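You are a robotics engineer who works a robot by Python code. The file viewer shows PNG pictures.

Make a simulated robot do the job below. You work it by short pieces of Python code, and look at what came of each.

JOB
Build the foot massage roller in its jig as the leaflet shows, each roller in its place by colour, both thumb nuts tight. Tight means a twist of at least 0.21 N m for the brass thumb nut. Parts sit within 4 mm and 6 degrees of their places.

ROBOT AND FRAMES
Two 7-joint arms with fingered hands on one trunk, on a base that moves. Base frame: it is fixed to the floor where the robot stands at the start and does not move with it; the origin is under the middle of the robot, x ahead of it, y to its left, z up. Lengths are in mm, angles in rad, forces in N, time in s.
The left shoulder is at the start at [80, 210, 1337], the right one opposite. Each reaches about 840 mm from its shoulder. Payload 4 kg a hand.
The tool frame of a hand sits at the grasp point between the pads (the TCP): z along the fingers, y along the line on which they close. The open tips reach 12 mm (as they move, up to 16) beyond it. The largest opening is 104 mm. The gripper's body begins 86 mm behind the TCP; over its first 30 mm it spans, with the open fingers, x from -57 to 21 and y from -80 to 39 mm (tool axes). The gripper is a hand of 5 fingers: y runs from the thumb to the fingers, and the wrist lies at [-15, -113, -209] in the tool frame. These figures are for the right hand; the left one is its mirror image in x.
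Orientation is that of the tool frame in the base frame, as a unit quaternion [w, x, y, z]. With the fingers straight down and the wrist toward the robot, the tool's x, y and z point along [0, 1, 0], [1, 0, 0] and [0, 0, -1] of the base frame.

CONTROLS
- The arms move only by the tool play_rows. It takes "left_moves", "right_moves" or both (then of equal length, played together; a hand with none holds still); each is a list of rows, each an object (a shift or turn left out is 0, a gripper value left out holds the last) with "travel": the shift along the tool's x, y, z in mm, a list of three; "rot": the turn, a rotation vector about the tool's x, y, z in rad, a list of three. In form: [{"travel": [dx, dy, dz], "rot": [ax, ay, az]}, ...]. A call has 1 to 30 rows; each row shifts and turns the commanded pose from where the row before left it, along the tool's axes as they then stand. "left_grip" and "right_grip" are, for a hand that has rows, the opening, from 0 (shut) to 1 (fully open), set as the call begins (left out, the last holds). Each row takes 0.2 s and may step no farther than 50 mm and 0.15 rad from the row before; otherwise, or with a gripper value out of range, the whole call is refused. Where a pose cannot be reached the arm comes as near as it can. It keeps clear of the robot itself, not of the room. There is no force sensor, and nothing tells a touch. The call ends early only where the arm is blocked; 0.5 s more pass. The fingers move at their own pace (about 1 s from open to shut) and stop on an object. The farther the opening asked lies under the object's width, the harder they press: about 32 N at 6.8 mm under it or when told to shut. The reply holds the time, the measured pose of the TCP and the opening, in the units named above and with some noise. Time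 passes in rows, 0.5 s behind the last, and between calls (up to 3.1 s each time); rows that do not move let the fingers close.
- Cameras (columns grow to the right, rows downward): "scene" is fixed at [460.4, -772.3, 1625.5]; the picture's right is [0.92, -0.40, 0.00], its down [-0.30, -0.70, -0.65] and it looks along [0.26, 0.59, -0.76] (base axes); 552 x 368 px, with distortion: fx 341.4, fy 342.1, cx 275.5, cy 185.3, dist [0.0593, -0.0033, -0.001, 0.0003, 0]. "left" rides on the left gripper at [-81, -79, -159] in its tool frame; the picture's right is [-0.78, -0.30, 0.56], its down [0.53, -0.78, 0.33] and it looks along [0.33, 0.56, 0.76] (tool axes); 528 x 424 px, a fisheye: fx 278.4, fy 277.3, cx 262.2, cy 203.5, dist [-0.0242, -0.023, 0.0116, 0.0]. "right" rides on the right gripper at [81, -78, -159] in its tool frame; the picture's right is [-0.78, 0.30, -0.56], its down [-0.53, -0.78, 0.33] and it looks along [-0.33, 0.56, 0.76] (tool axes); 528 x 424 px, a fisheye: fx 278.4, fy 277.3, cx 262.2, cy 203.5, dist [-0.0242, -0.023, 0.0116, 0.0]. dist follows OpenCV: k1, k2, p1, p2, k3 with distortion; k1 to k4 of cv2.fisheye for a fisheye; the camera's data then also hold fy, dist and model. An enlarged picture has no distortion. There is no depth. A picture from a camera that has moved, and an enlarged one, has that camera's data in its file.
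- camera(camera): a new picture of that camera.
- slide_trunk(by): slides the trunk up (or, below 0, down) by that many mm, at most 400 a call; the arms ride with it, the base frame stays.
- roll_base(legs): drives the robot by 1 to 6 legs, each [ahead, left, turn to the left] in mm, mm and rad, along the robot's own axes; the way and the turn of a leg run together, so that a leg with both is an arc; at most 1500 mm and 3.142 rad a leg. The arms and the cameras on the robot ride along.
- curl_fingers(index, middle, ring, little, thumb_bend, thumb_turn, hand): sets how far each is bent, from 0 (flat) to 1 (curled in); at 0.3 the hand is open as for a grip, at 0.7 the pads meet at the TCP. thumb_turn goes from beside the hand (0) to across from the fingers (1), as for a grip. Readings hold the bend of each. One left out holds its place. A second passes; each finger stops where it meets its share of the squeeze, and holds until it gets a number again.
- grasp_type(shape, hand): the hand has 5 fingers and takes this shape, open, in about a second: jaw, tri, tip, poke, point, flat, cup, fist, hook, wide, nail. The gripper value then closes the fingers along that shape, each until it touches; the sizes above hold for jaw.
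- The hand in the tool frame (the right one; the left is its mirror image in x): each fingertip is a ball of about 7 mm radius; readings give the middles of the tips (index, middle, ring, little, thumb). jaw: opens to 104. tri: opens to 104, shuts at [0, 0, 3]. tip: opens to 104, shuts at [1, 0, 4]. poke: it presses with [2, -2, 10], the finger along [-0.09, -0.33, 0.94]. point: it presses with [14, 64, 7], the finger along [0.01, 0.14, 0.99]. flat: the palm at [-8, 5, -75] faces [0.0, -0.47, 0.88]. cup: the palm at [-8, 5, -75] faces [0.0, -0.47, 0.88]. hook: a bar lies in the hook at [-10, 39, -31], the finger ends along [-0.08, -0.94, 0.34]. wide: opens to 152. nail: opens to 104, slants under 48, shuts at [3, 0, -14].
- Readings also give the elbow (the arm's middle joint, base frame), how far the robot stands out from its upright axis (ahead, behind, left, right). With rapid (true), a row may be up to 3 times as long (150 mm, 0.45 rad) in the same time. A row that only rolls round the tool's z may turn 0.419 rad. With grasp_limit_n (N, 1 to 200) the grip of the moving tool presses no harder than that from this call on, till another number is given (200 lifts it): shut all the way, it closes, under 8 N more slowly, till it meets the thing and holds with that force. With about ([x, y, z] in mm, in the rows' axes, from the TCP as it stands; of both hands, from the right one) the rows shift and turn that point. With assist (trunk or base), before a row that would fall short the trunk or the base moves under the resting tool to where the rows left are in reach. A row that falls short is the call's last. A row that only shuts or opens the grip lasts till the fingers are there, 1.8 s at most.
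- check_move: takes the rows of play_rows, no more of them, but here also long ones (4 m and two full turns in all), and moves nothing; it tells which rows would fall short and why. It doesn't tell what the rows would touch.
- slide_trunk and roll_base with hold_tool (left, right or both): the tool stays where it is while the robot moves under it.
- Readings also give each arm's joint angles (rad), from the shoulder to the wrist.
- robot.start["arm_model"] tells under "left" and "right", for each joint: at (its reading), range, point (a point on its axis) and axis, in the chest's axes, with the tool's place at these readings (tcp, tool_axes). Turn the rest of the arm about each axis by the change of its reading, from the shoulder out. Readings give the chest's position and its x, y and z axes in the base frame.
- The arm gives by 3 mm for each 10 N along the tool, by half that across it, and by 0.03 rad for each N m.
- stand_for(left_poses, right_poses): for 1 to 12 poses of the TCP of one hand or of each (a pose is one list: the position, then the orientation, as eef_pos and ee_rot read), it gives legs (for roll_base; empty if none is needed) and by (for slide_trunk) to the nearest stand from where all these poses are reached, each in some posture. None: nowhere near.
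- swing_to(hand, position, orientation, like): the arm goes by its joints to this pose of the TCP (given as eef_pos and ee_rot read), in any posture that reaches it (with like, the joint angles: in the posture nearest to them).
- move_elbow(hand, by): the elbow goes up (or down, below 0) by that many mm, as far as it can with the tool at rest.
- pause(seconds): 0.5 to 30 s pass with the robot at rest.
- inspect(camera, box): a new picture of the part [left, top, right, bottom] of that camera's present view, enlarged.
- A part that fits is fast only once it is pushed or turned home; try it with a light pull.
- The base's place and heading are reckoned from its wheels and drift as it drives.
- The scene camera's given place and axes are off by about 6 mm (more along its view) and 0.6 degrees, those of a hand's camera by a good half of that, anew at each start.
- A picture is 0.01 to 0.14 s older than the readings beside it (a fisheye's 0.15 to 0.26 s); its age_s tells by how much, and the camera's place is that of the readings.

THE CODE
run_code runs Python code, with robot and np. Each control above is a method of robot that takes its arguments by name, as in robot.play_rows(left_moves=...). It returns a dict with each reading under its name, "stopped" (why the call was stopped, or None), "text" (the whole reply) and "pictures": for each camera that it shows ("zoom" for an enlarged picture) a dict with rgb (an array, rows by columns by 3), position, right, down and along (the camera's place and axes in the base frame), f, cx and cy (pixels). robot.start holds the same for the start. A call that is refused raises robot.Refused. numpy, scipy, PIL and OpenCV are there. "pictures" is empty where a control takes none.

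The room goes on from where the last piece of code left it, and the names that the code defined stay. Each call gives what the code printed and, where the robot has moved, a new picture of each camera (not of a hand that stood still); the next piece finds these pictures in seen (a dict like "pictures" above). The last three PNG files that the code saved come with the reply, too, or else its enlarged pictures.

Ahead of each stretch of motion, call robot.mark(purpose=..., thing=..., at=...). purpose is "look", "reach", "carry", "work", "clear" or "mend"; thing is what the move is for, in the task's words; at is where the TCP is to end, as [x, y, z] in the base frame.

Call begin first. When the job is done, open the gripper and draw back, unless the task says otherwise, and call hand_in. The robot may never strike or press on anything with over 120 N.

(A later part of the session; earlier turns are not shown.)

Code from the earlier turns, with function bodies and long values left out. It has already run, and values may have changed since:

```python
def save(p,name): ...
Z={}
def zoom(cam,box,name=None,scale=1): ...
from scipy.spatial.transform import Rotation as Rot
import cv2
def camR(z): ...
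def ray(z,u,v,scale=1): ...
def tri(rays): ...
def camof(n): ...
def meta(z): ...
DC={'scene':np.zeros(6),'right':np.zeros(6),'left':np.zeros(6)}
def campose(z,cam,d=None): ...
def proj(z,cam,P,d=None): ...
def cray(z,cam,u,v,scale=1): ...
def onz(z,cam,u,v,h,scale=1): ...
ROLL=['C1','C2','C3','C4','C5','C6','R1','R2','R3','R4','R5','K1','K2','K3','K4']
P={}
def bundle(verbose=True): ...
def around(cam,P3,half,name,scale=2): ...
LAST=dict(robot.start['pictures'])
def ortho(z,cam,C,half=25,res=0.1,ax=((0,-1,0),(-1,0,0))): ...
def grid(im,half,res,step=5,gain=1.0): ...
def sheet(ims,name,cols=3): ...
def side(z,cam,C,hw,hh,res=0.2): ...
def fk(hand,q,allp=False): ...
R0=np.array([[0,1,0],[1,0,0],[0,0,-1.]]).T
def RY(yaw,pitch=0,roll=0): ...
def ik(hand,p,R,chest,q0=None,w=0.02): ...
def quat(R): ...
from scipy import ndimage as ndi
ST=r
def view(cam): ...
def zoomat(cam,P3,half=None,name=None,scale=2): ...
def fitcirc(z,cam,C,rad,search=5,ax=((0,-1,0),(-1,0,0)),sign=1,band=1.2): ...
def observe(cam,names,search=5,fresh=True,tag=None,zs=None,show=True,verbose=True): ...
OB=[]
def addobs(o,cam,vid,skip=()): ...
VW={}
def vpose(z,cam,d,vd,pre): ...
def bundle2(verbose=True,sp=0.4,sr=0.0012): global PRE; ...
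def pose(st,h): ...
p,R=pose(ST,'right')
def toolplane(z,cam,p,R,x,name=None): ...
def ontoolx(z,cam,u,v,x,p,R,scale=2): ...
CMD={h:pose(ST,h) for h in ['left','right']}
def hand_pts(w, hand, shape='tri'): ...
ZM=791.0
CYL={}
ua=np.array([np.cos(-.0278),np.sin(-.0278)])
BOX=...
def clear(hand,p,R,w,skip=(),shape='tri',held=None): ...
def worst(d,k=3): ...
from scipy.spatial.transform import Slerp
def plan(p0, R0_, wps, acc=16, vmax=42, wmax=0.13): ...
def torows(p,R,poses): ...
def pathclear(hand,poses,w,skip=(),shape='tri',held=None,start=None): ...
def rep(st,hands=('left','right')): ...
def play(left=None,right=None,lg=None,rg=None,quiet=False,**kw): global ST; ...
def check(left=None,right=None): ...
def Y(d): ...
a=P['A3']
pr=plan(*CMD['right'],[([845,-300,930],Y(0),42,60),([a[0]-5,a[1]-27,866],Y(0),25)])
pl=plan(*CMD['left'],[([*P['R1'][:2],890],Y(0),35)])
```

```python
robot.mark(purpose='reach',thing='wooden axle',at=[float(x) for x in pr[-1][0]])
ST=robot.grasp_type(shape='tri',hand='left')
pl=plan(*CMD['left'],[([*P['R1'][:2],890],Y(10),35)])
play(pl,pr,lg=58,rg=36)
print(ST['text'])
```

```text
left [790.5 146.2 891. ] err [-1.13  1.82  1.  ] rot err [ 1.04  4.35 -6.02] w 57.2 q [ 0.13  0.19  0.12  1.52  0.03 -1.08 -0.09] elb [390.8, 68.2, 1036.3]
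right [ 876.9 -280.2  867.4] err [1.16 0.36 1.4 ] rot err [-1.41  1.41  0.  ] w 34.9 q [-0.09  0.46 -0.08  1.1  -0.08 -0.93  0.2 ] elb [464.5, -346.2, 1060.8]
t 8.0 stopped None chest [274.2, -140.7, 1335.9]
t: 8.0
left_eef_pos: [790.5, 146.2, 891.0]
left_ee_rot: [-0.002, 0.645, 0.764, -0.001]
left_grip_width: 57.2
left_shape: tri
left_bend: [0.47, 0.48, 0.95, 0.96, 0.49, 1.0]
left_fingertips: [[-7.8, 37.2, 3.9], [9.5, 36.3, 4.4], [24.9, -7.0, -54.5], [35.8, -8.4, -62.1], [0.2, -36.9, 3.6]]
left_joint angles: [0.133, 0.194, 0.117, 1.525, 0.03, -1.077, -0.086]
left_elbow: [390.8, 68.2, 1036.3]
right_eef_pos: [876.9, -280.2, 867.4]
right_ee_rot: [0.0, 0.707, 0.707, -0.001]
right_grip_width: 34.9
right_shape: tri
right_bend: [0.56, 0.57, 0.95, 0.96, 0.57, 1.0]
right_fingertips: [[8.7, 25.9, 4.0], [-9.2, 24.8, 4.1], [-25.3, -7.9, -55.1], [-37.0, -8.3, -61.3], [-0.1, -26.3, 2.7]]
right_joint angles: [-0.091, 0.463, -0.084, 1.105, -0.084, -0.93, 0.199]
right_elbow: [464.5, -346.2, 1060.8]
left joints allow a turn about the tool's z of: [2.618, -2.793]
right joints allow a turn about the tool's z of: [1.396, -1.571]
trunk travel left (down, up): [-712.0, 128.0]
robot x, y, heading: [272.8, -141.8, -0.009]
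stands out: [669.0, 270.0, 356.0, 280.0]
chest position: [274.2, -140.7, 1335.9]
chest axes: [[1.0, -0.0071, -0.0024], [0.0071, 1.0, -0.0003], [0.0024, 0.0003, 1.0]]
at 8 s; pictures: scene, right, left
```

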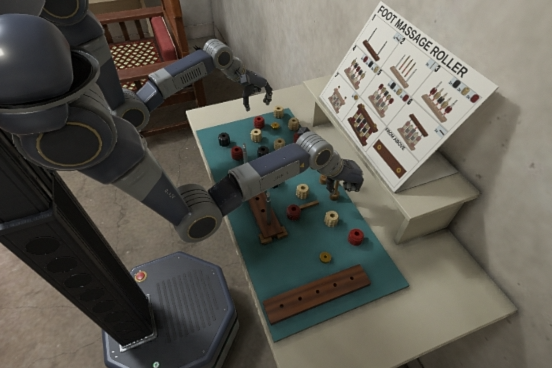

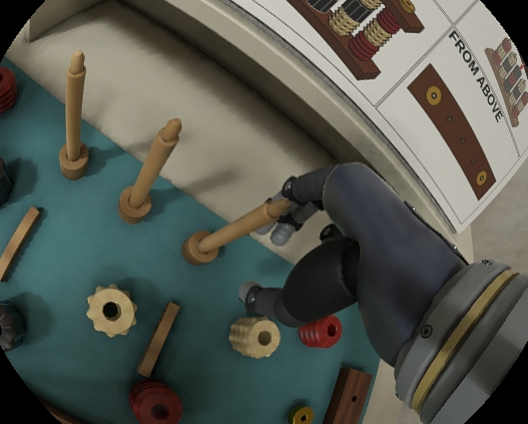

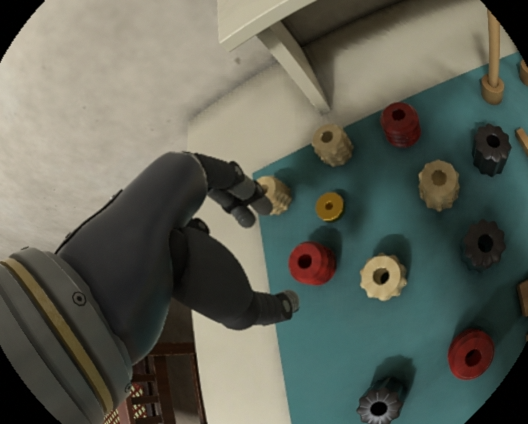

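```python
oR=observe('right',['C5','C6','R4','R5','N2','T1','T2'],search=4)
oL=observe('left',['C1','C2','C3','C4','R1','R2','R3','K1','K2','K3'],search=4)
zoom('right',[170,170,320,320],'a1',2);
```

```text
right C5 d [2.73 1.13] R 6.79 inl 0.81 sc 0.35 True
right C6 d [2.93 0.48] R 6.91 inl 0.81 sc 0.35 True
right R4 d [2.57 0.86] R 7.04 inl 0.74 sc 0.26 True
right R5 d [ 3.36 -0.12] R 6.82 inl 0.89 sc 0.35 True
right N2 d [2.91 0.14] R 4.35 inl 1.00 sc 0.35 True
right T1 d [ 3.17 -0.57] R 4.84 inl 1.00 sc 0.35 True
left C1 d [2.05 0.69] R 6.79 inl 0.57 sc 0.16 False
left C2 d [2.09 0.42] R 6.79 inl 0.78 sc 0.34 True
left C3 d [1.64 0.28] R 6.80 inl 0.78 sc 0.35 True
left C4 d [1.66 0.2 ] R 6.78 inl 0.83 sc 0.25 True
left R1 d [1.5  0.99] R 7.10 inl 0.72 sc 0.35 True
left R2 d [2.05 0.29] R 6.80 inl 0.74 sc 0.35 True
left R3 d [1.13 0.39] R 7.07 inl 0.68 sc 0.35 True
left K1 d [0.92 0.63] R 7.49 inl 1.00 sc 0.35 False
left K2 d [1.59 0.34] R 7.08 inl 0.53 sc 0.35 False
left K3 d [1.74 0.08] R 6.83 inl 0.81 sc 0.35 True
at 8 s; pictures: obs_right.png, obs_left.png, a1.png
```

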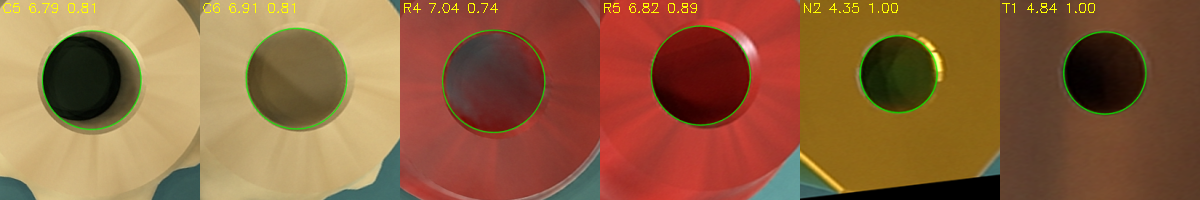

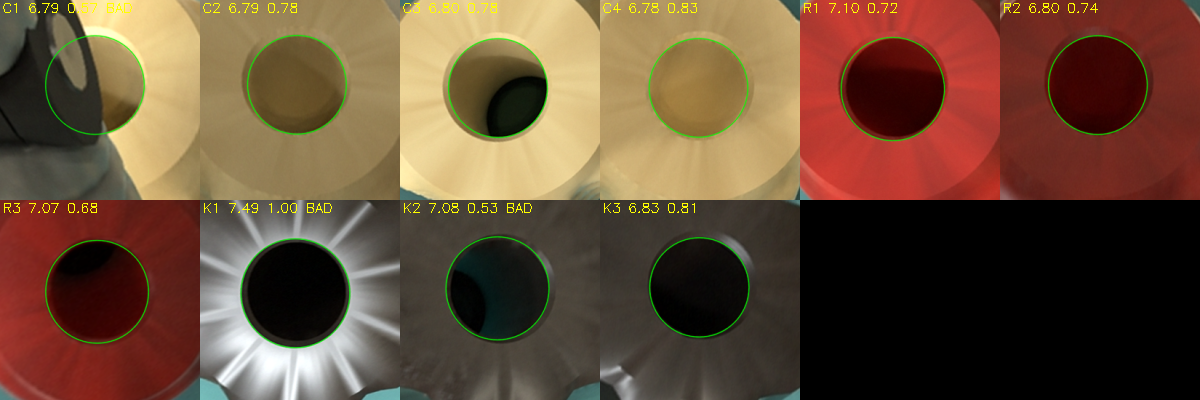

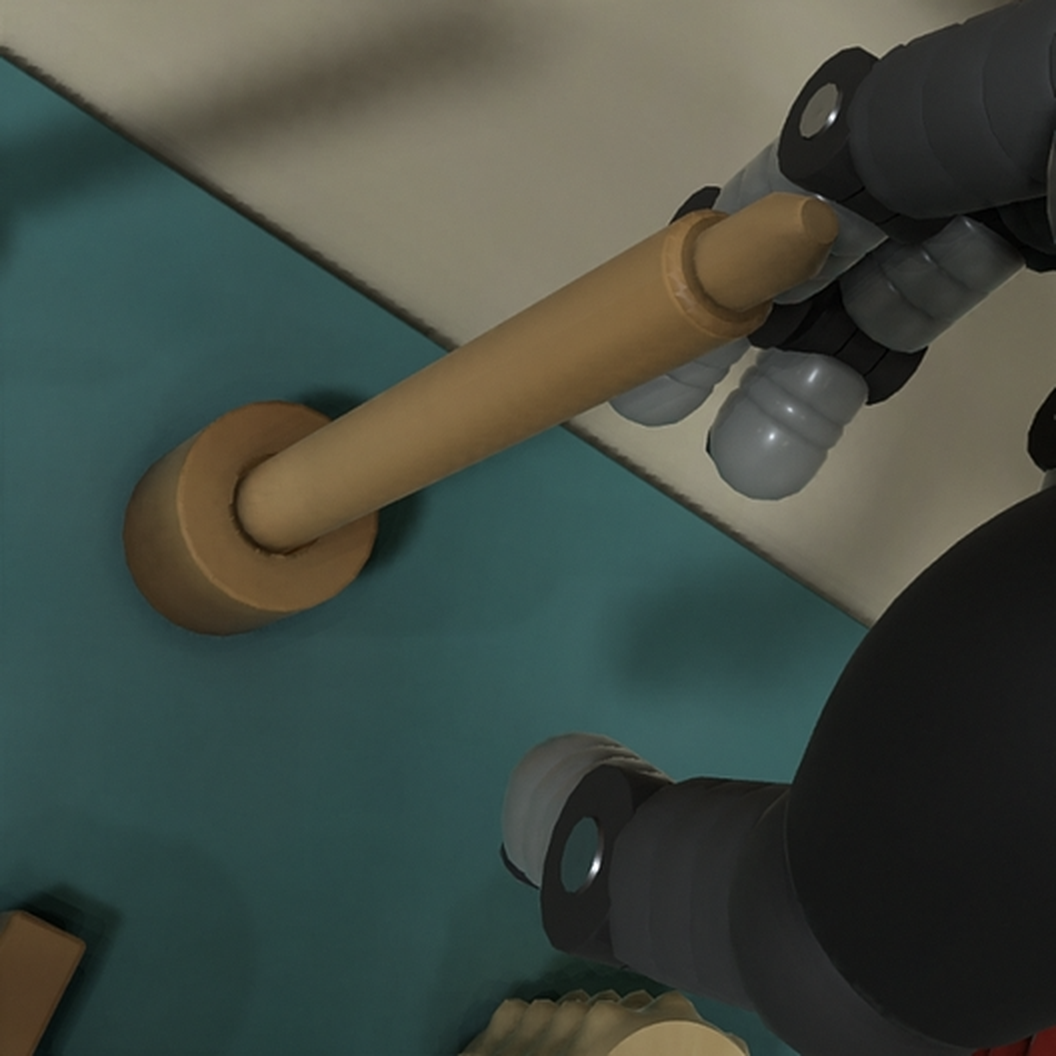

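```python
addobs(oR,'right','R2v');addobs(oL,'left','L2v')
def fitline(z,cam,A,B,rad,search=4,name=None,tilt=3.0):
    # silhouette fit of a cylinder near A-B; returns points on the ray plane at A and B
    o,R=campose(z,cam); A=np.array(A,float);B=np.array(B,float); ax=(B-A); Ln=np.linalg.norm(ax); ax/=Ln
    rt=np.cross(A-o,ax); rt/=np.linalg.norm(rt); res=0.1
    us=np.arange(-rad-search-3,rad+search+3,res); vs=np.arange(0,Ln,0.5)
    U,V=np.meshgrid(us,vs); uv=proj(z,cam,A+U[...,None]*rt+V[...,None]*ax).astype(np.float32)
    im=cv2.remap(z['rgb'],uv[...,0],uv[...,1],cv2.INTER_CUBIC).astype(float)
    H,W=z['rgb'].shape[:2]; valid=(uv[...,0]>1)&(uv[...,0]<W-2)&(uv[...,1]>1)&(uv[...,1]<H-2)
    g=np.linalg.norm(ndi.gaussian_filter(im,(1,1.5,0),order=(0,1,0)),axis=2)*valid
    g=g/(ndi.maximum_filter1d(g,41,axis=1)+0.7)
    t=vs/Ln
    def score(a,b,r):
        c=a+(b-a)*t
        return sum(ndi.map_coordinates(g,[np.arange(len(vs)),(c+s*r-us[0])/res],order=1).mean() for s in (-1,1))/2
    best=max(((score(a,a+d,rad),a,a+d) for a in np.arange(-search,search+.01,.2) for d in np.arange(-tilt,tilt+.01,.2) if abs(a+d)<=search+1))
    from scipy.optimize import minimize
    s=minimize(lambda x:-score(*x),[best[1],best[2],rad],method='Nelder-Mead',options={'initial_simplex':np.array([best[1],best[2],rad])+np.vstack([np.zeros(3),np.eye(3)*.15]),'xatol':.005})
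    a,b,r=s.x
    vis=cv2.resize(np.clip(im*1.4,0,255).astype(np.uint8),None,fx=1,fy=5)
    for sg in (-1,1):
        for k in range(0,len(vs),4): cv2.circle(vis,(int(round((a+(b-a)*t[k]+sg*r-us[0])/res)),k*5),1,(255,0,255),-1)
    vis=cv2.resize(vis[::-1],(200,400)); cv2.putText(vis,'%s %.2f %.2f'%(cam,r,-s.fun),(2,12),0,0.45,(255,255,0))
    A1=A+a*rt;B1=B+b*rt; n=np.cross(A1-o,B1-o); n/=np.linalg.norm(n)
    if n@rt<0: n=-n
    return dict(A=A1,B=B1,n=n,o=o,r=r,sc=-s.fun,vis=vis,a=a,b=b)
p,R=pose(ST,'right')
TIPS=[]
for uv,tp in [((766,441),(-9.2,24.8,4.1)),((662,372),(8.7,25.9,4.0)),((570,800),(-0.1,-26.3,2.7))]:
    print(tp,(proj(Z['a1'],'right',p+R@np.array(tp))+.5)*2-.5,uv)
print(Z['a1']['f'])
OB.append(('A3','right','R2v',meta(Z['a1']),np.array([819,220])/2-.25,0.5))
OB.append(('A3','right','R1v',meta(Z['s1']),np.array([820,760])/2-.25,0.5))
OB.append(('A2','right','R1v',meta(Z['s1']),np.array([532,557])/2-.25,0.5))
OB.append(('A1','right','R1v',meta(Z['s1']),np.array([206,329])/2-.25,0.5))
OB.append(('A3','left','L1v',meta(Z['s2']),np.array([707,347])/2-.25,0.5))
OB.append(('A2','left','L1v',meta(Z['s2']),np.array([384,560])/2-.25,0.5))
OB.append(('A1','left','L1v',meta(Z['s2']),np.array([113,737])/2-.25,0.5))
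bundle2()
for uv,tp in [((766,441),(-9.2,24.8,4.1)),((662,372),(8.7,25.9,4.0)),((570,800),(-0.1,-26.3,2.7))]:
    print(tp,(proj(Z['a1'],'right',p+R@np.array(tp))+.5)*2-.5,uv)
```

```text
(-9.2, 24.8, 4.1) [754.02 438.91] (766, 441)
(8.7, 25.9, 4.0) [643.29 356.98] (662, 372)
(-0.1, -26.3, 2.7) [564.08 807.29] (570, 800)
884.5
cost 40.716660158348944 139
scene [-1.72  6.97 -0.36] [-4.22  4.31 -2.8 ] [2.3  2.16 2.61] [1.01 1.69 1.85]
right [-1.78 -4.64 -4.16] [-3.14 -5.83  2.74] [1.71 1.81 2.18] [1.64 1.29 1.89]
left [ 1.14 -0.1  -1.01] [-5.93 -6.3   3.65] [1.82 1.57 2.23] [1.74 1.47 1.99]
pre [-3.04 -0.62] -0.02671800240883093
L1v [0.56 0.06 0.57] [-0.41 -1.19  0.59]
L2v [-0.23 -0.03 -0.39] [0.16 0.28 0.08]
R1v [0.55 0.44 0.4 ] [0.16 0.22 0.68]
R2v [-1.12 -0.42 -0.4 ] [ 0.86  0.14 -0.75]
preL [-0.27 -0.1  -0.12] [ 0.95  1.09 -0.48]
preR [0.26 0.1  0.04] [-0.74  0.08 -0.25]
A1 [ 886.16 -113.14  926.72] [1.94 1.81 2.3 ]
A2 [ 884.12 -182.56  926.71] [1.94 1.82 2.3 ]
A3 [ 882.12 -252.37  926.72] [1.95 1.84 2.3 ]
C1 [883.77 174.8  826.49] [2.07 1.88 2.34]
C2 [906.76  89.3  826.49] [2.04 1.84 2.34]
C3 [758.56  85.1  826.48] [1.89 1.75 2.34]
C4 [815.02   8.9  826.47] [1.9  1.75 2.34]
C5 [ 797.18 -206.28  826.47] [1.86 1.74 2.34]
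C6 [ 828.56 -329.91  826.47] [1.92 1.82 2.34]
H1 [ 661.59 -128.24  806.98] [1.79 1.67 2.37]
H2 [ 660.19 -176.16  806.97] [1.79 1.67 2.37]
H3 [ 658.78 -224.11  806.99] [1.8  1.69 2.37]
K1 [647.81 109.84 826.46] [1.86 1.74 2.34]
K2 [748.62  -5.68 826.46] [1.85 1.72 2.34]
K3 [822.59 -57.82 826.48] [1.89 1.74 2.34]
K4 [ 732.72 -130.63  826.47] [1.83 1.72 2.34]
N1 [844.97 115.82 806.07] [2.13 1.92 2.38]
N2 [ 755.56 -427.22  806.05] [1.95 1.85 2.38]
R1 [793.54 146.65 826.46] [1.96 1.81 2.34]
R2 [891.5   12.86 826.48] [1.98 1.81 2.34]
R3 [667.01  28.67 826.47] [1.82 1.71 2.34]
R4 [ 737.87 -266.12  826.45] [1.84 1.73 2.34]
R5 [ 860.12 -408.39  826.48] [1.99 1.9  2.34]
SL [662.48 -80.34 946.92] [1.89 1.74 2.34]
SR [ 656.64 -272.41  946.93] [1.91 1.82 2.34]
T1 [ 787.76 -506.44  806.96] [2.03 1.93 2.38]
T2 [ 739.81 -505.04  806.94] [2.   1.9  2.38]
T3 [ 691.91 -503.59  806.89] [1.98 1.88 2.38]
T4 [ 643.96 -502.2   806.89] [1.97 1.87 2.38]
T5 [ 596.03 -500.79  806.88] [1.96 1.86 2.38]
(-9.2, 24.8, 4.1) [758.66 440.99] (766, 441)
(8.7, 25.9, 4.0) [647.92 359.27] (662, 372)
(-0.1, -26.3, 2.7) [570.28 809.75] (570, 800)
at 8 s; pictures: none, as the robot has not moved
```

```python
for n in ROLL+['N1','N2','A1','A2','A3','SL','SR']:
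    for k in (n,n+'cup',n+'t'):
        if k in CYL: CYL[k]=(P[n][:2].copy(),)+CYL[k][1:]
pc,Rc=CMD['right']
tgt=pc+[5.0,28.5,-1]
pr=plan(pc,Rc,[(tgt,Rc,14)])
print(pathclear('right',pr,35))
robot.mark(purpose='reach',thing='wooden axle',at=[float(x) for x in tgt])
play(right=pr)
z=zoom('right',[190,190,330,330],'a2',2)
```

```text
[('A3', 8.0), ('shelf', 11.0), ('leaflet', 27.6), ('A3cup', 41.4)]
right [ 880.9 -253.   865.4] err [ 0.16 -0.94  0.4 ] rot err [-2.83  2.83 -0.  ] w 34.9 q [-0.15  0.5  -0.1   1.06 -0.13 -0.93  0.29] elb [470.8, -335.8, 1064.0]
t 8.9 stopped None chest [272.4, -140.8, 1335.9]
at 9 s; pictures: scene, right, a2.png
```

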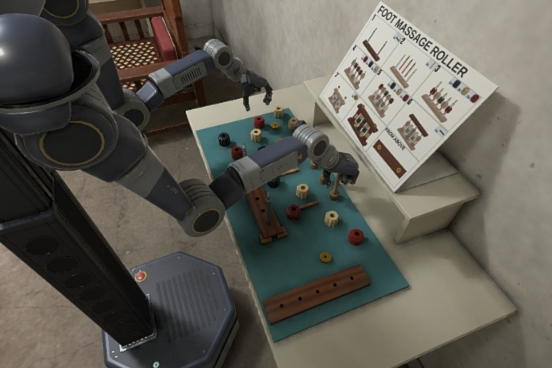

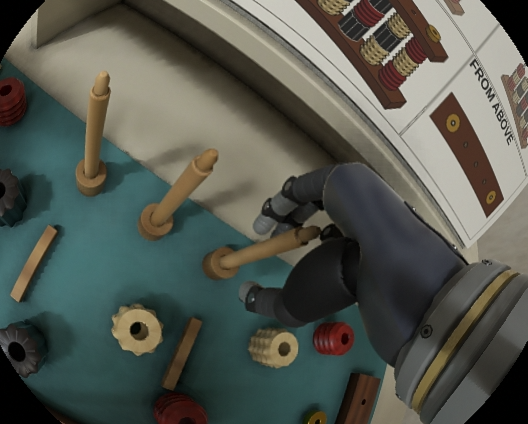

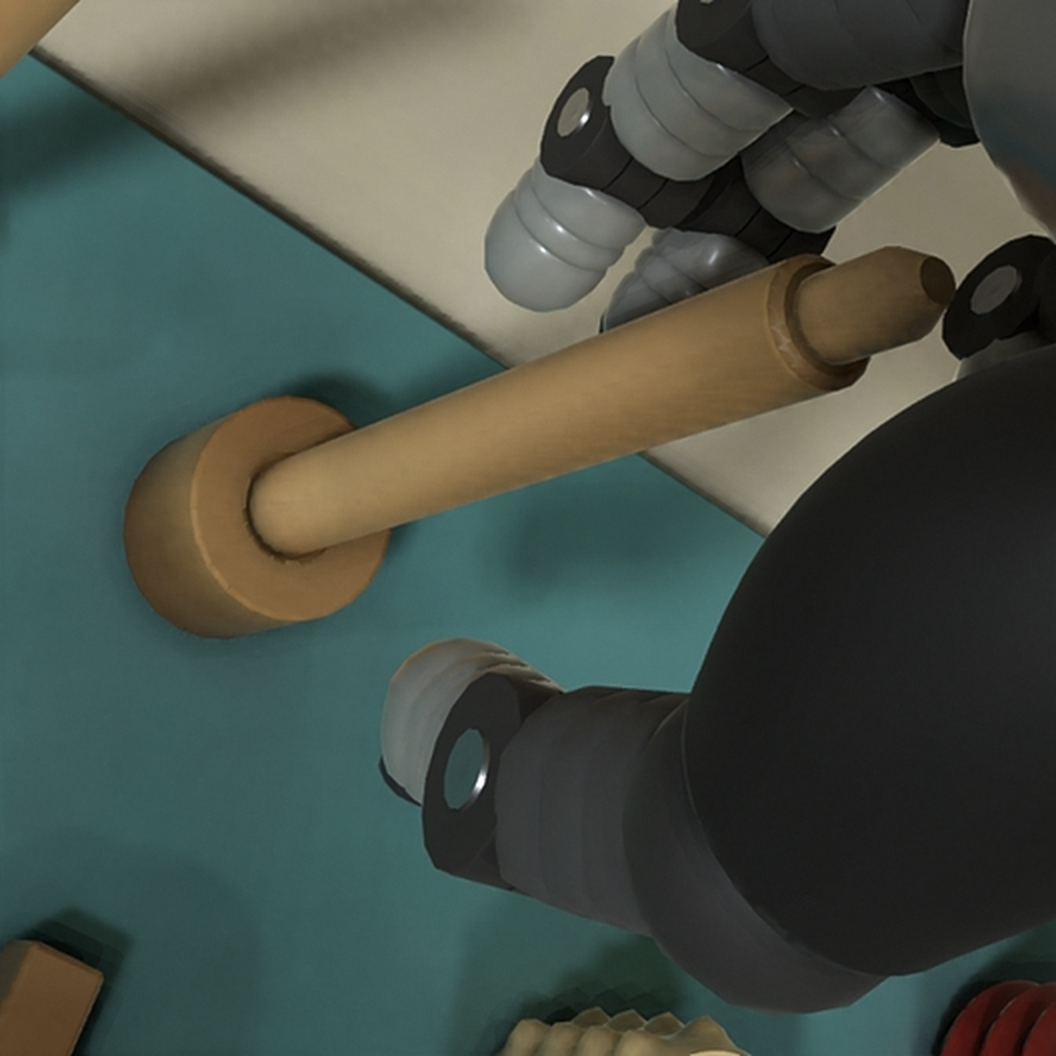

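```python
p,R=pose(ST,'right')
tip=onz(Z['a2'],'right',936,279,926.7,2); print('tip tool',(tip-p)@R, tip)
Pw,rr,inl,sc,vis=fitcirc(Z['a2'],'right',[*P['A3'][:2],812.5],14,3,sign=-1); print('cup',Pw,rr,inl,(Pw-p)@R)
sheet([vis],'v',1)
```

```text
tip tool [  3.37   3.55 -61.32] [ 884.62 -249.46  926.7 ]
cup [ 885.03 -249.64  812.5 ] 13.843861818857157 0.75 [ 3.51  4.28 52.88]
at 9 s; pictures: v.png
```

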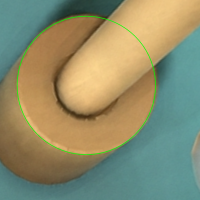

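```python
rr=robot.camera(camera='right'); print(rr['text']); print(rr.keys()); print(meta(rr['pictures']['right']))
print(meta(Z['a2']))
z=zoom('right',[190,190,330,330],'a3',2); print(meta(z))
Pw,r_,inl,sc,vis=fitcirc(z,'right',[*P['A3'][:2],812.5],14,3,sign=-1); print('cup',Pw,r_,inl,(Pw-p)@R)
oR=observe('right',['C5','C6','R5','K4'],search=5,show=False)
```

```text
taken
dict_keys(['stopped', 'text', 'taken', 'pictures'])
{'position': array([ 803.4, -172.4, 1025.6]), 'right': array([ 0.3 , -0.77,  0.56]), 'down': array([-0.78, -0.54, -0.33]), 'along': array([ 0.55, -0.34, -0.76]), 'f': 278.4, 'cx': 262.2, 'cy': 203.5, 'fy': 277.3, 'dist': array([-0.02, -0.02,  0.01,  0.  ]), 'model': 'fisheye', 'age_s': 0.204}
{'position': array([ 803.4, -172.4, 1025.6]), 'right': array([ 0.3 , -0.77,  0.56]), 'down': array([-0.78, -0.54, -0.33]), 'along': array([ 0.55, -0.34, -0.76]), 'f': 944.0, 'cx': 272.5, 'cy': 47.4, 'age_s': 0.204}
{'position': array([ 803.4, -172.4, 1025.6]), 'right': array([ 0.3 , -0.77,  0.56]), 'down': array([-0.78, -0.54, -0.33]), 'along': array([ 0.55, -0.34, -0.76]), 'f': 944.0, 'cx': 272.5, 'cy': 47.4, 'age_s': 0.204}
cup [ 885.07 -249.66  812.5 ] 13.877056513799488 0.75 [ 3.49  4.32 52.88]
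right C5 d [2.19 3.18] R 6.77 inl 0.78 sc 0.35 True
right C6 d [1.98 2.96] R 6.85 inl 0.79 sc 0.35 True
right R5 d [1.92 2.76] R 6.77 inl 0.92 sc 0.35 True
right K4 d [2.01 3.54] R 7.49 inl 0.83 sc 0.35 False
at 9 s; pictures: a3.png
```

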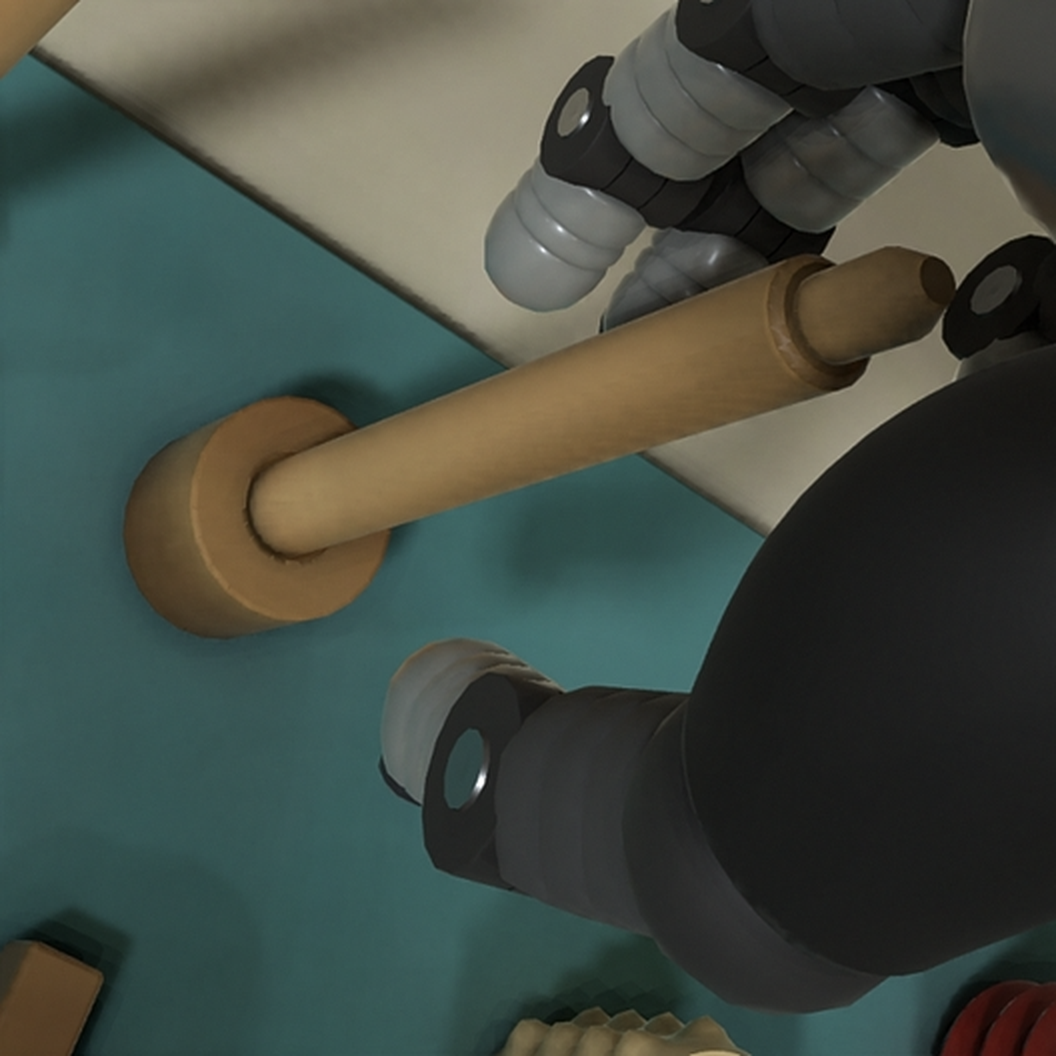

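```python
def settle(t=0.5,hands=('left','right')):
    global ST
    ST=robot.pause(seconds=t); rep(ST,hands)
settle()
view('right'); p,R=pose(ST,'right')
z=zoom('right',[190,190,330,330],'a3',2)
Pw,r_,inl,sc,vis=fitcirc(z,'right',[*P['A3'][:2],812.5],14,3,sign=-1); print('cup',Pw,r_,inl,(Pw-p)@R)
oR=observe('right',['C5','C6','R5','K4'],search=5,show=False)
oL=observe('left',['C2','C3','C4','R1','R2','R3','K3'],search=4,show=False)
```

```text
left [790.6 146.2 890.9] err [-1.03  1.82  0.9 ] rot err [ 1.04  4.35 -6.02] w 57.2 q [ 0.13  0.19  0.12  1.52  0.03 -1.08 -0.09] elb [390.8, 68.2, 1036.3]
right [ 880.7 -253.3  865.3] err [-0.04 -1.24  0.3 ] rot err [-1.41  1.41 -0.  ] w 34.9 q [-0.15  0.5  -0.1   1.06 -0.13 -0.93  0.28] elb [470.8, -335.8, 1064.0]
t 9.4 stopped None chest [272.3, -141.0, 1335.9]
cup [ 884.35 -254.1   812.5 ] 13.88494220133446 0.7777777777777778 [-0.73  3.72 52.8 ]
right C5 d [ 1.54 -1.43] R 6.77 inl 0.78 sc 0.35 True
right C6 d [ 1.41 -1.42] R 6.83 inl 0.81 sc 0.35 True
right R5 d [ 1.39 -1.4 ] R 6.75 inl 0.94 sc 0.35 True
right K4 d [ 1.32 -1.19] R 7.48 inl 0.79 sc 0.35 False
left C2 d [0.76 0.17] R 6.81 inl 0.78 sc 0.34 True
left C3 d [0.43 0.54] R 7.09 inl 0.67 sc 0.35 True
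left C4 d [0.5  0.19] R 6.78 inl 0.86 sc 0.24 True
left R1 d [0.44 0.62] R 7.13 inl 0.72 sc 0.35 True
left R2 d [0.64 0.14] R 6.82 inl 0.78 sc 0.35 True
left R3 d [0.4  0.34] R 7.03 inl 0.61 sc 0.35 True
left K3 d [0.51 0.19] R 6.85 inl 0.82 sc 0.35 True
at 9 s; pictures: scene, a3.png
```

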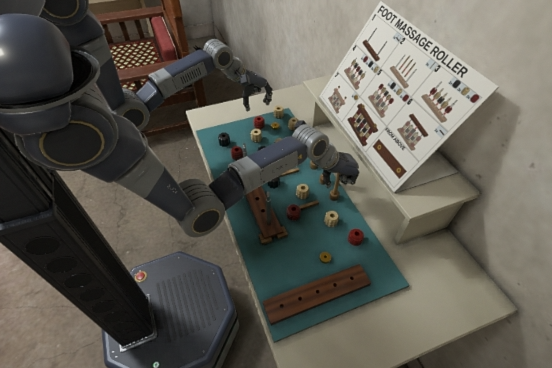

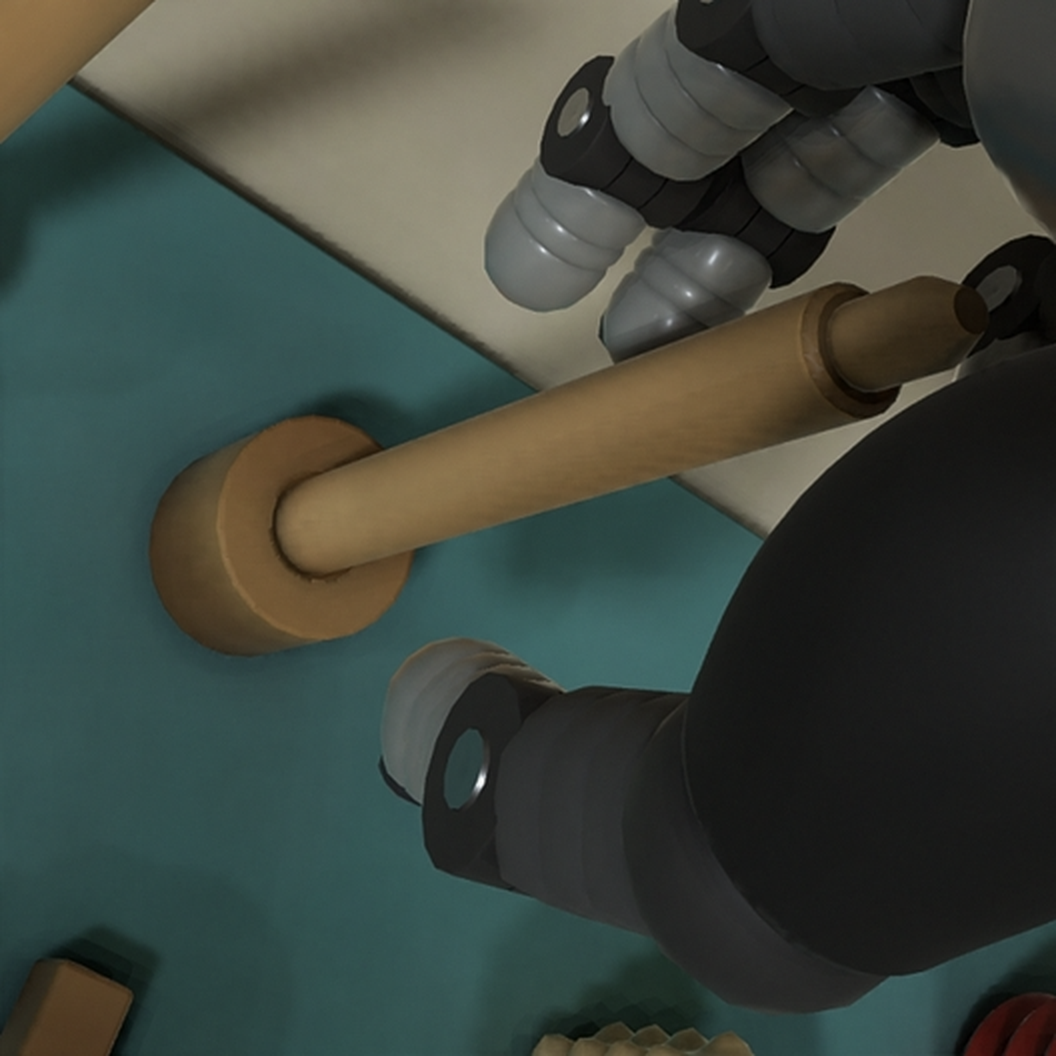

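```python
OB[:]=[o for o in OB if o[2] not in ('R2v','L2v')]
VW.pop('R2v');VW.pop('L2v')
oR=observe('right',['C5','C6','R5','R4','N2','T1','K3'],search=4,show=False,verbose=False); print(list(oR))
addobs(oR,'right','R2v');addobs(oL,'left','L2v')
OB.append(('A3','right','R2v',meta(Z['a3']),np.array([970,310])/2-.25,0.3))
bundle2(sp=0.6)
def corrected(z,cam,vid):
    o,R=vpose(z,cam,DC[cam],VW[vid],None); return o,R
tip=onz(Z['a3'],'right',970,310,P['A3'][2]-VW['R2v'][2],2); print('tip tool',(tip-p)@R)
Pw,r_,inl,sc,vis=fitcirc(Z['a3'],'right',[*P['A3'][:2],P['H1'][2]+5.5],14,3,sign=-1); print('cup',Pw,r_,inl,(Pw-p)@R)
for uv,tp in [((545,250),(8.7,25.9,4.0)),((448,705),(-0.1,-26.3,2.7))]:
    print(tp,(proj(Z['a3'],'right',p+R@np.array(tp))+.5)*2-.5,uv)
```

```text
['C5', 'C6', 'R5', 'T1']
cost 33.38950511972429 137
scene [-3.06  7.22 -1.8 ] [-4.86  5.46 -0.33] [2.47 2.27 2.84] [1.02 1.8  2.03]
right [-1.73 -4.13 -4.85] [-5.28 -4.48  3.59] [1.74 1.91 2.32] [1.79 1.36 2.02]
left [ 1.78 -0.37 -1.52] [-4.66 -4.74  5.21] [1.93 1.64 2.36] [1.84 1.53 2.15]
pre [-2.61  0.36] -0.7397399050712464
L1v [0.77 0.13 0.61] [-0.3  -0.75  0.24]
L2v [-0.27 -0.42 -0.41] [-0.06  0.14  0.06]
R1v [0.64 0.07 0.42] [0.45 0.32 0.21]
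R2v [-1.16  0.26 -0.4 ] [ 0.11  0.03 -0.38]
preL [-0.38  0.09 -0.19] [ 1.12  0.8  -0.23]
preR [ 0.36 -0.09  0.08] [-0.35  0.12 -0.29]
A1 [ 885.77 -114.63  926.74] [2.08 1.89 2.41]
A2 [ 883.56 -184.05  926.73] [2.07 1.9  2.41]
A3 [ 881.42 -253.89  926.74] [2.07 1.92 2.4 ]
C1 [883.94 173.15 826.53] [2.24 2.01 2.48]
C2 [906.73  87.63 826.53] [2.19 1.96 2.48]
C3 [758.55  83.97 826.52] [2.04 1.87 2.48]
C4 [814.85   7.55 826.52] [2.04 1.85 2.48]
C5 [ 796.48 -207.66  826.52] [1.99 1.83 2.48]
C6 [ 827.55 -331.41  826.52] [2.05 1.92 2.48]
H1 [ 661.01 -129.17  807.1 ] [1.92 1.77 2.5 ]
H2 [ 659.48 -177.1   807.09] [1.92 1.77 2.5 ]
H3 [ 657.95 -225.07  807.11] [1.93 1.78 2.5 ]
K1 [647.87 108.98 826.51] [2.02 1.87 2.48]
K2 [748.4   -6.83 826.51] [1.99 1.82 2.48]
K3 [822.24 -59.2  826.52] [2.02 1.83 2.48]
K4 [ 732.19 -131.73  826.52] [1.96 1.8  2.48]
N1 [844.83 114.22 806.34] [2.28 2.04 2.54]
N2 [ 754.18 -428.61  806.33] [2.08 1.96 2.54]
R1 [793.7  145.3  826.51] [2.12 1.94 2.48]
R2 [891.29  11.27 826.52] [2.12 1.9  2.48]
R3 [666.94  27.72 826.52] [1.97 1.82 2.48]
R4 [ 736.99 -267.36  826.51] [1.97 1.83 2.48]
R5 [ 858.89 -410.01  826.53] [2.13 2.01 2.48]
SL [662.11 -81.16 947.06] [2.02 1.84 2.45]
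SR [ 655.79 -273.31  947.06] [2.03 1.91 2.45]
T1 [ 786.22 -507.92  807.13] [2.16 2.06 2.51]
T2 [ 738.26 -506.4   807.13] [2.14 2.03 2.51]
T3 [ 690.35 -504.82  807.08] [2.12 2.02 2.51]
T4 [ 642.37 -503.29  807.1 ] [2.11 2.   2.51]
T5 [ 594.42 -501.75  807.09] [2.1  2.   2.51]
tip tool [ -0.96   1.96 -61.84]
cup [ 883.4 -254.8  812.6] 13.924104278745567 0.7083333333333334 [-1.43  2.77 52.7 ]
(8.7, 25.9, 4.0) [519.71 229.68] (545, 250)
(-0.1, -26.3, 2.7) [435.99 709.1 ] (448, 705)
at 9 s; pictures: 150_zoom.png, 151_zoom.png, 152_zoom.png
```

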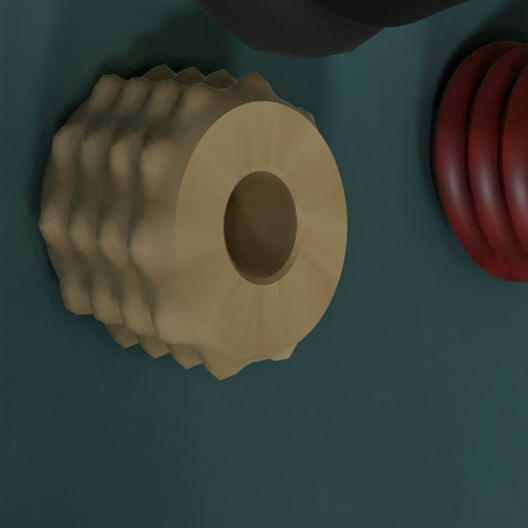

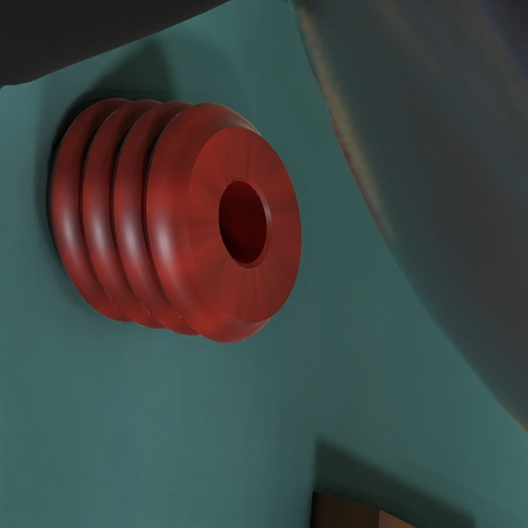

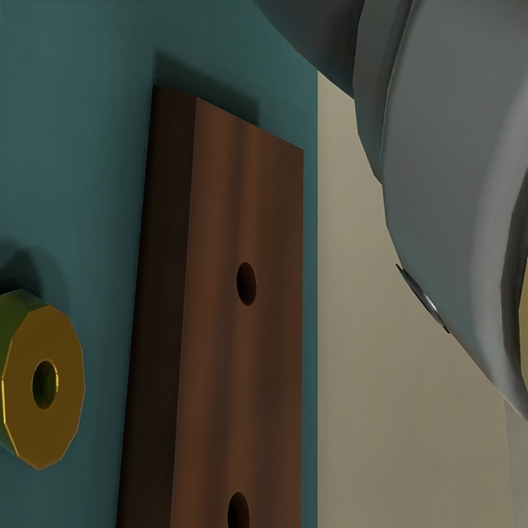

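```python
def hold(h,n=1): return [CMD[h]]*n
play(right=hold('right'),rg=0)
print(ST['right_fingertips'],ST['right_bend'])
z=zoom('right',[190,190,330,330],'a3',2)
zoomat('scene',[881,-254,865],46,'a4');
```

```text
right [ 880.6 -252.9  865. ] err [-0.14 -0.84  0.  ] rot err [-1.41  4.24 -0.  ] w 2.8 q [-0.15  0.49 -0.1   1.06 -0.12 -0.93  0.29] elb [470.8, -335.8, 1064.0]
t 11.1 stopped None chest [272.5, -141.0, 1335.9]
[[10.0, 8.6, 4.2], [-10.3, 1.9, 1.1], [-24.9, -6.5, -57.6], [-36.8, -7.5, -64.5], [0.4, -0.5, 0.2]] [0.69, 0.72, 0.97, 0.98, 0.73, 1.0]
at 11 s; pictures: scene, right, a3.png, a4.png
```

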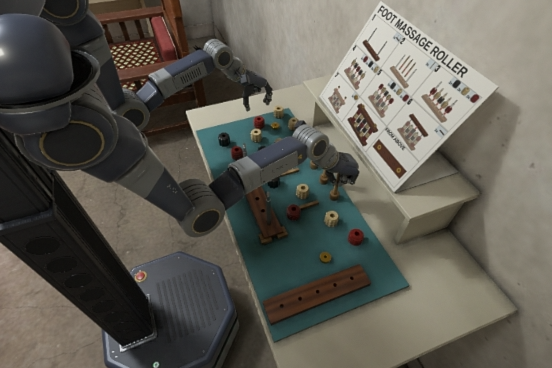

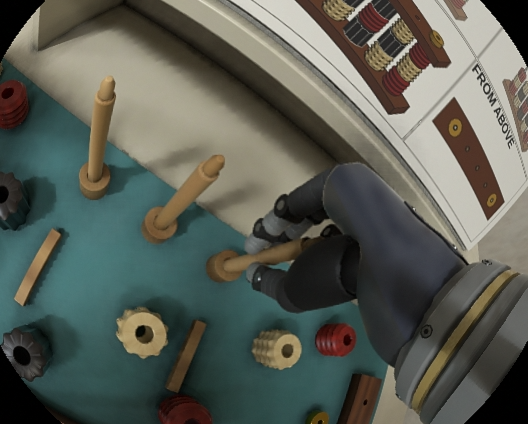

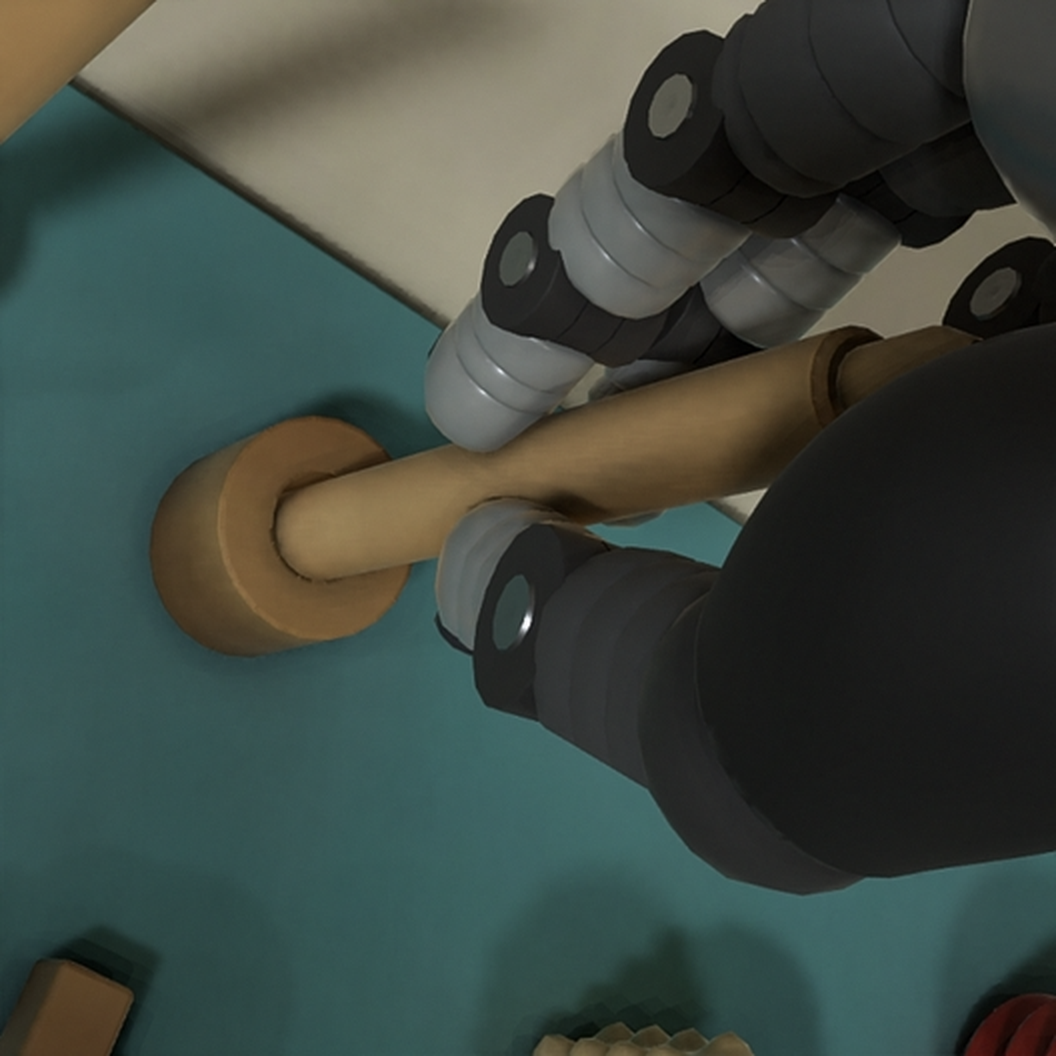

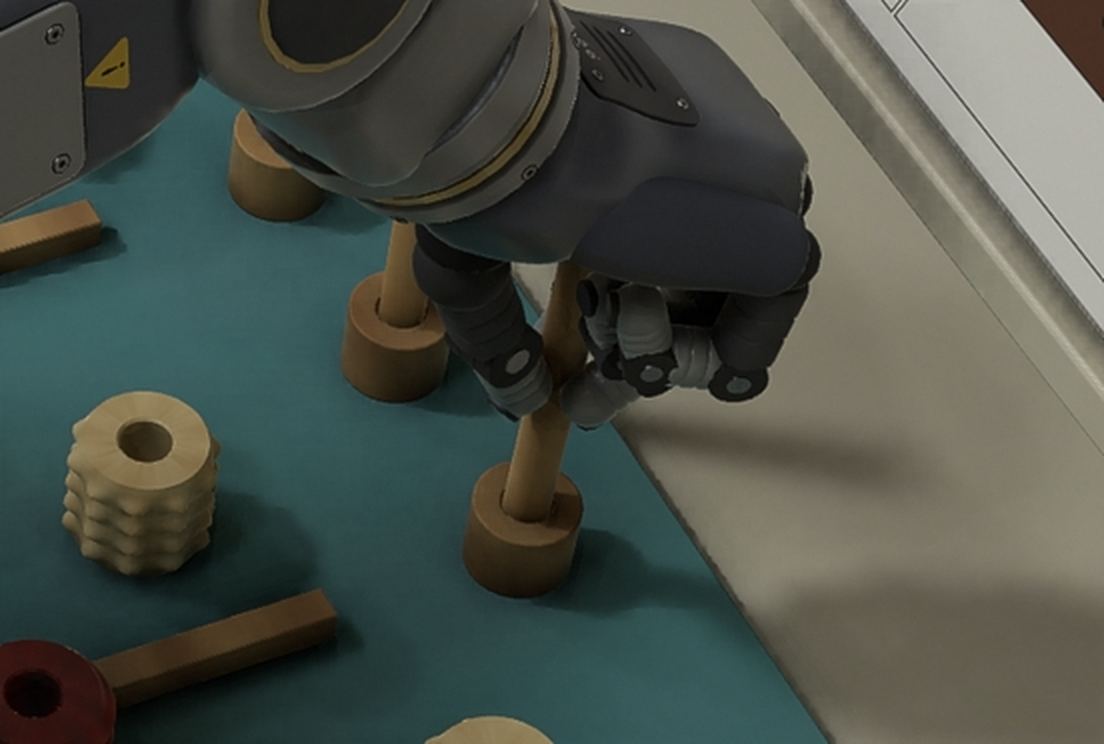

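```python
pc,Rc=CMD['right']
AXH=(np.array([[0,0,zz] for zz in np.arange(-60,70,4.)]),np.full(33,6.))
h=P['H1']
pr=plan(pc,Rc,[(pc+[0,0,27],Rc,12,1),(pc+[-25,0,34],Rc,20,12),([800,-215,925],Y(0),42,40),([h[0]+8,h[1]-5,922],Y(0),42,30),([h[0],h[1],893],Y(0),14)])
print(len(pr),pathclear('right',pr,12,skip=['A3','A3cup'],held=AXH))
for q,_ in pr[:6]: print(q)
robot.mark(purpose='carry',thing='wooden axle',at=[float(x) for x in pr[-1][0]])
play(right=pr+[pr[-1]]*2)
del CYL['A3']
print(ST['right_fingertips'])
z=zoom('right',[190,190,330,330],'a3',2)
zoomat('scene',[661,-129,850],46,'a4');
```

```text
12 [('mat', 1.7), ('shelf', 5.8), ('rail', 11.0), ('C5', 16.3)]
[ 880.74 -252.06  871.97]
[ 880.74 -252.06  883.23]
[ 877.45 -252.06  892.92]
[ 858.67 -251.12  898.44]
[ 832.91 -236.88  909.65]
[ 801.45 -216.28  921.1 ]
right [ 661.6 -128.2  893.7] err [0.59 0.97 0.7 ] rot err [-4.24 -1.41  0.  ] w 0.2 q [-0.51  0.05 -0.33  1.68 -0.47 -1.29  0.86] elb [347.8, -358.3, 1035.8]
t 14.1 stopped None chest [273.5, -141.4, 1336.9]
[[6.6, 1.6, 1.3], [-10.0, -6.7, -3.9], [-24.2, -5.0, -65.6], [-37.0, -5.4, -71.4], [0.2, 5.9, -2.3]]
at 14 s; pictures: scene, right, a3.png, a4.png
```

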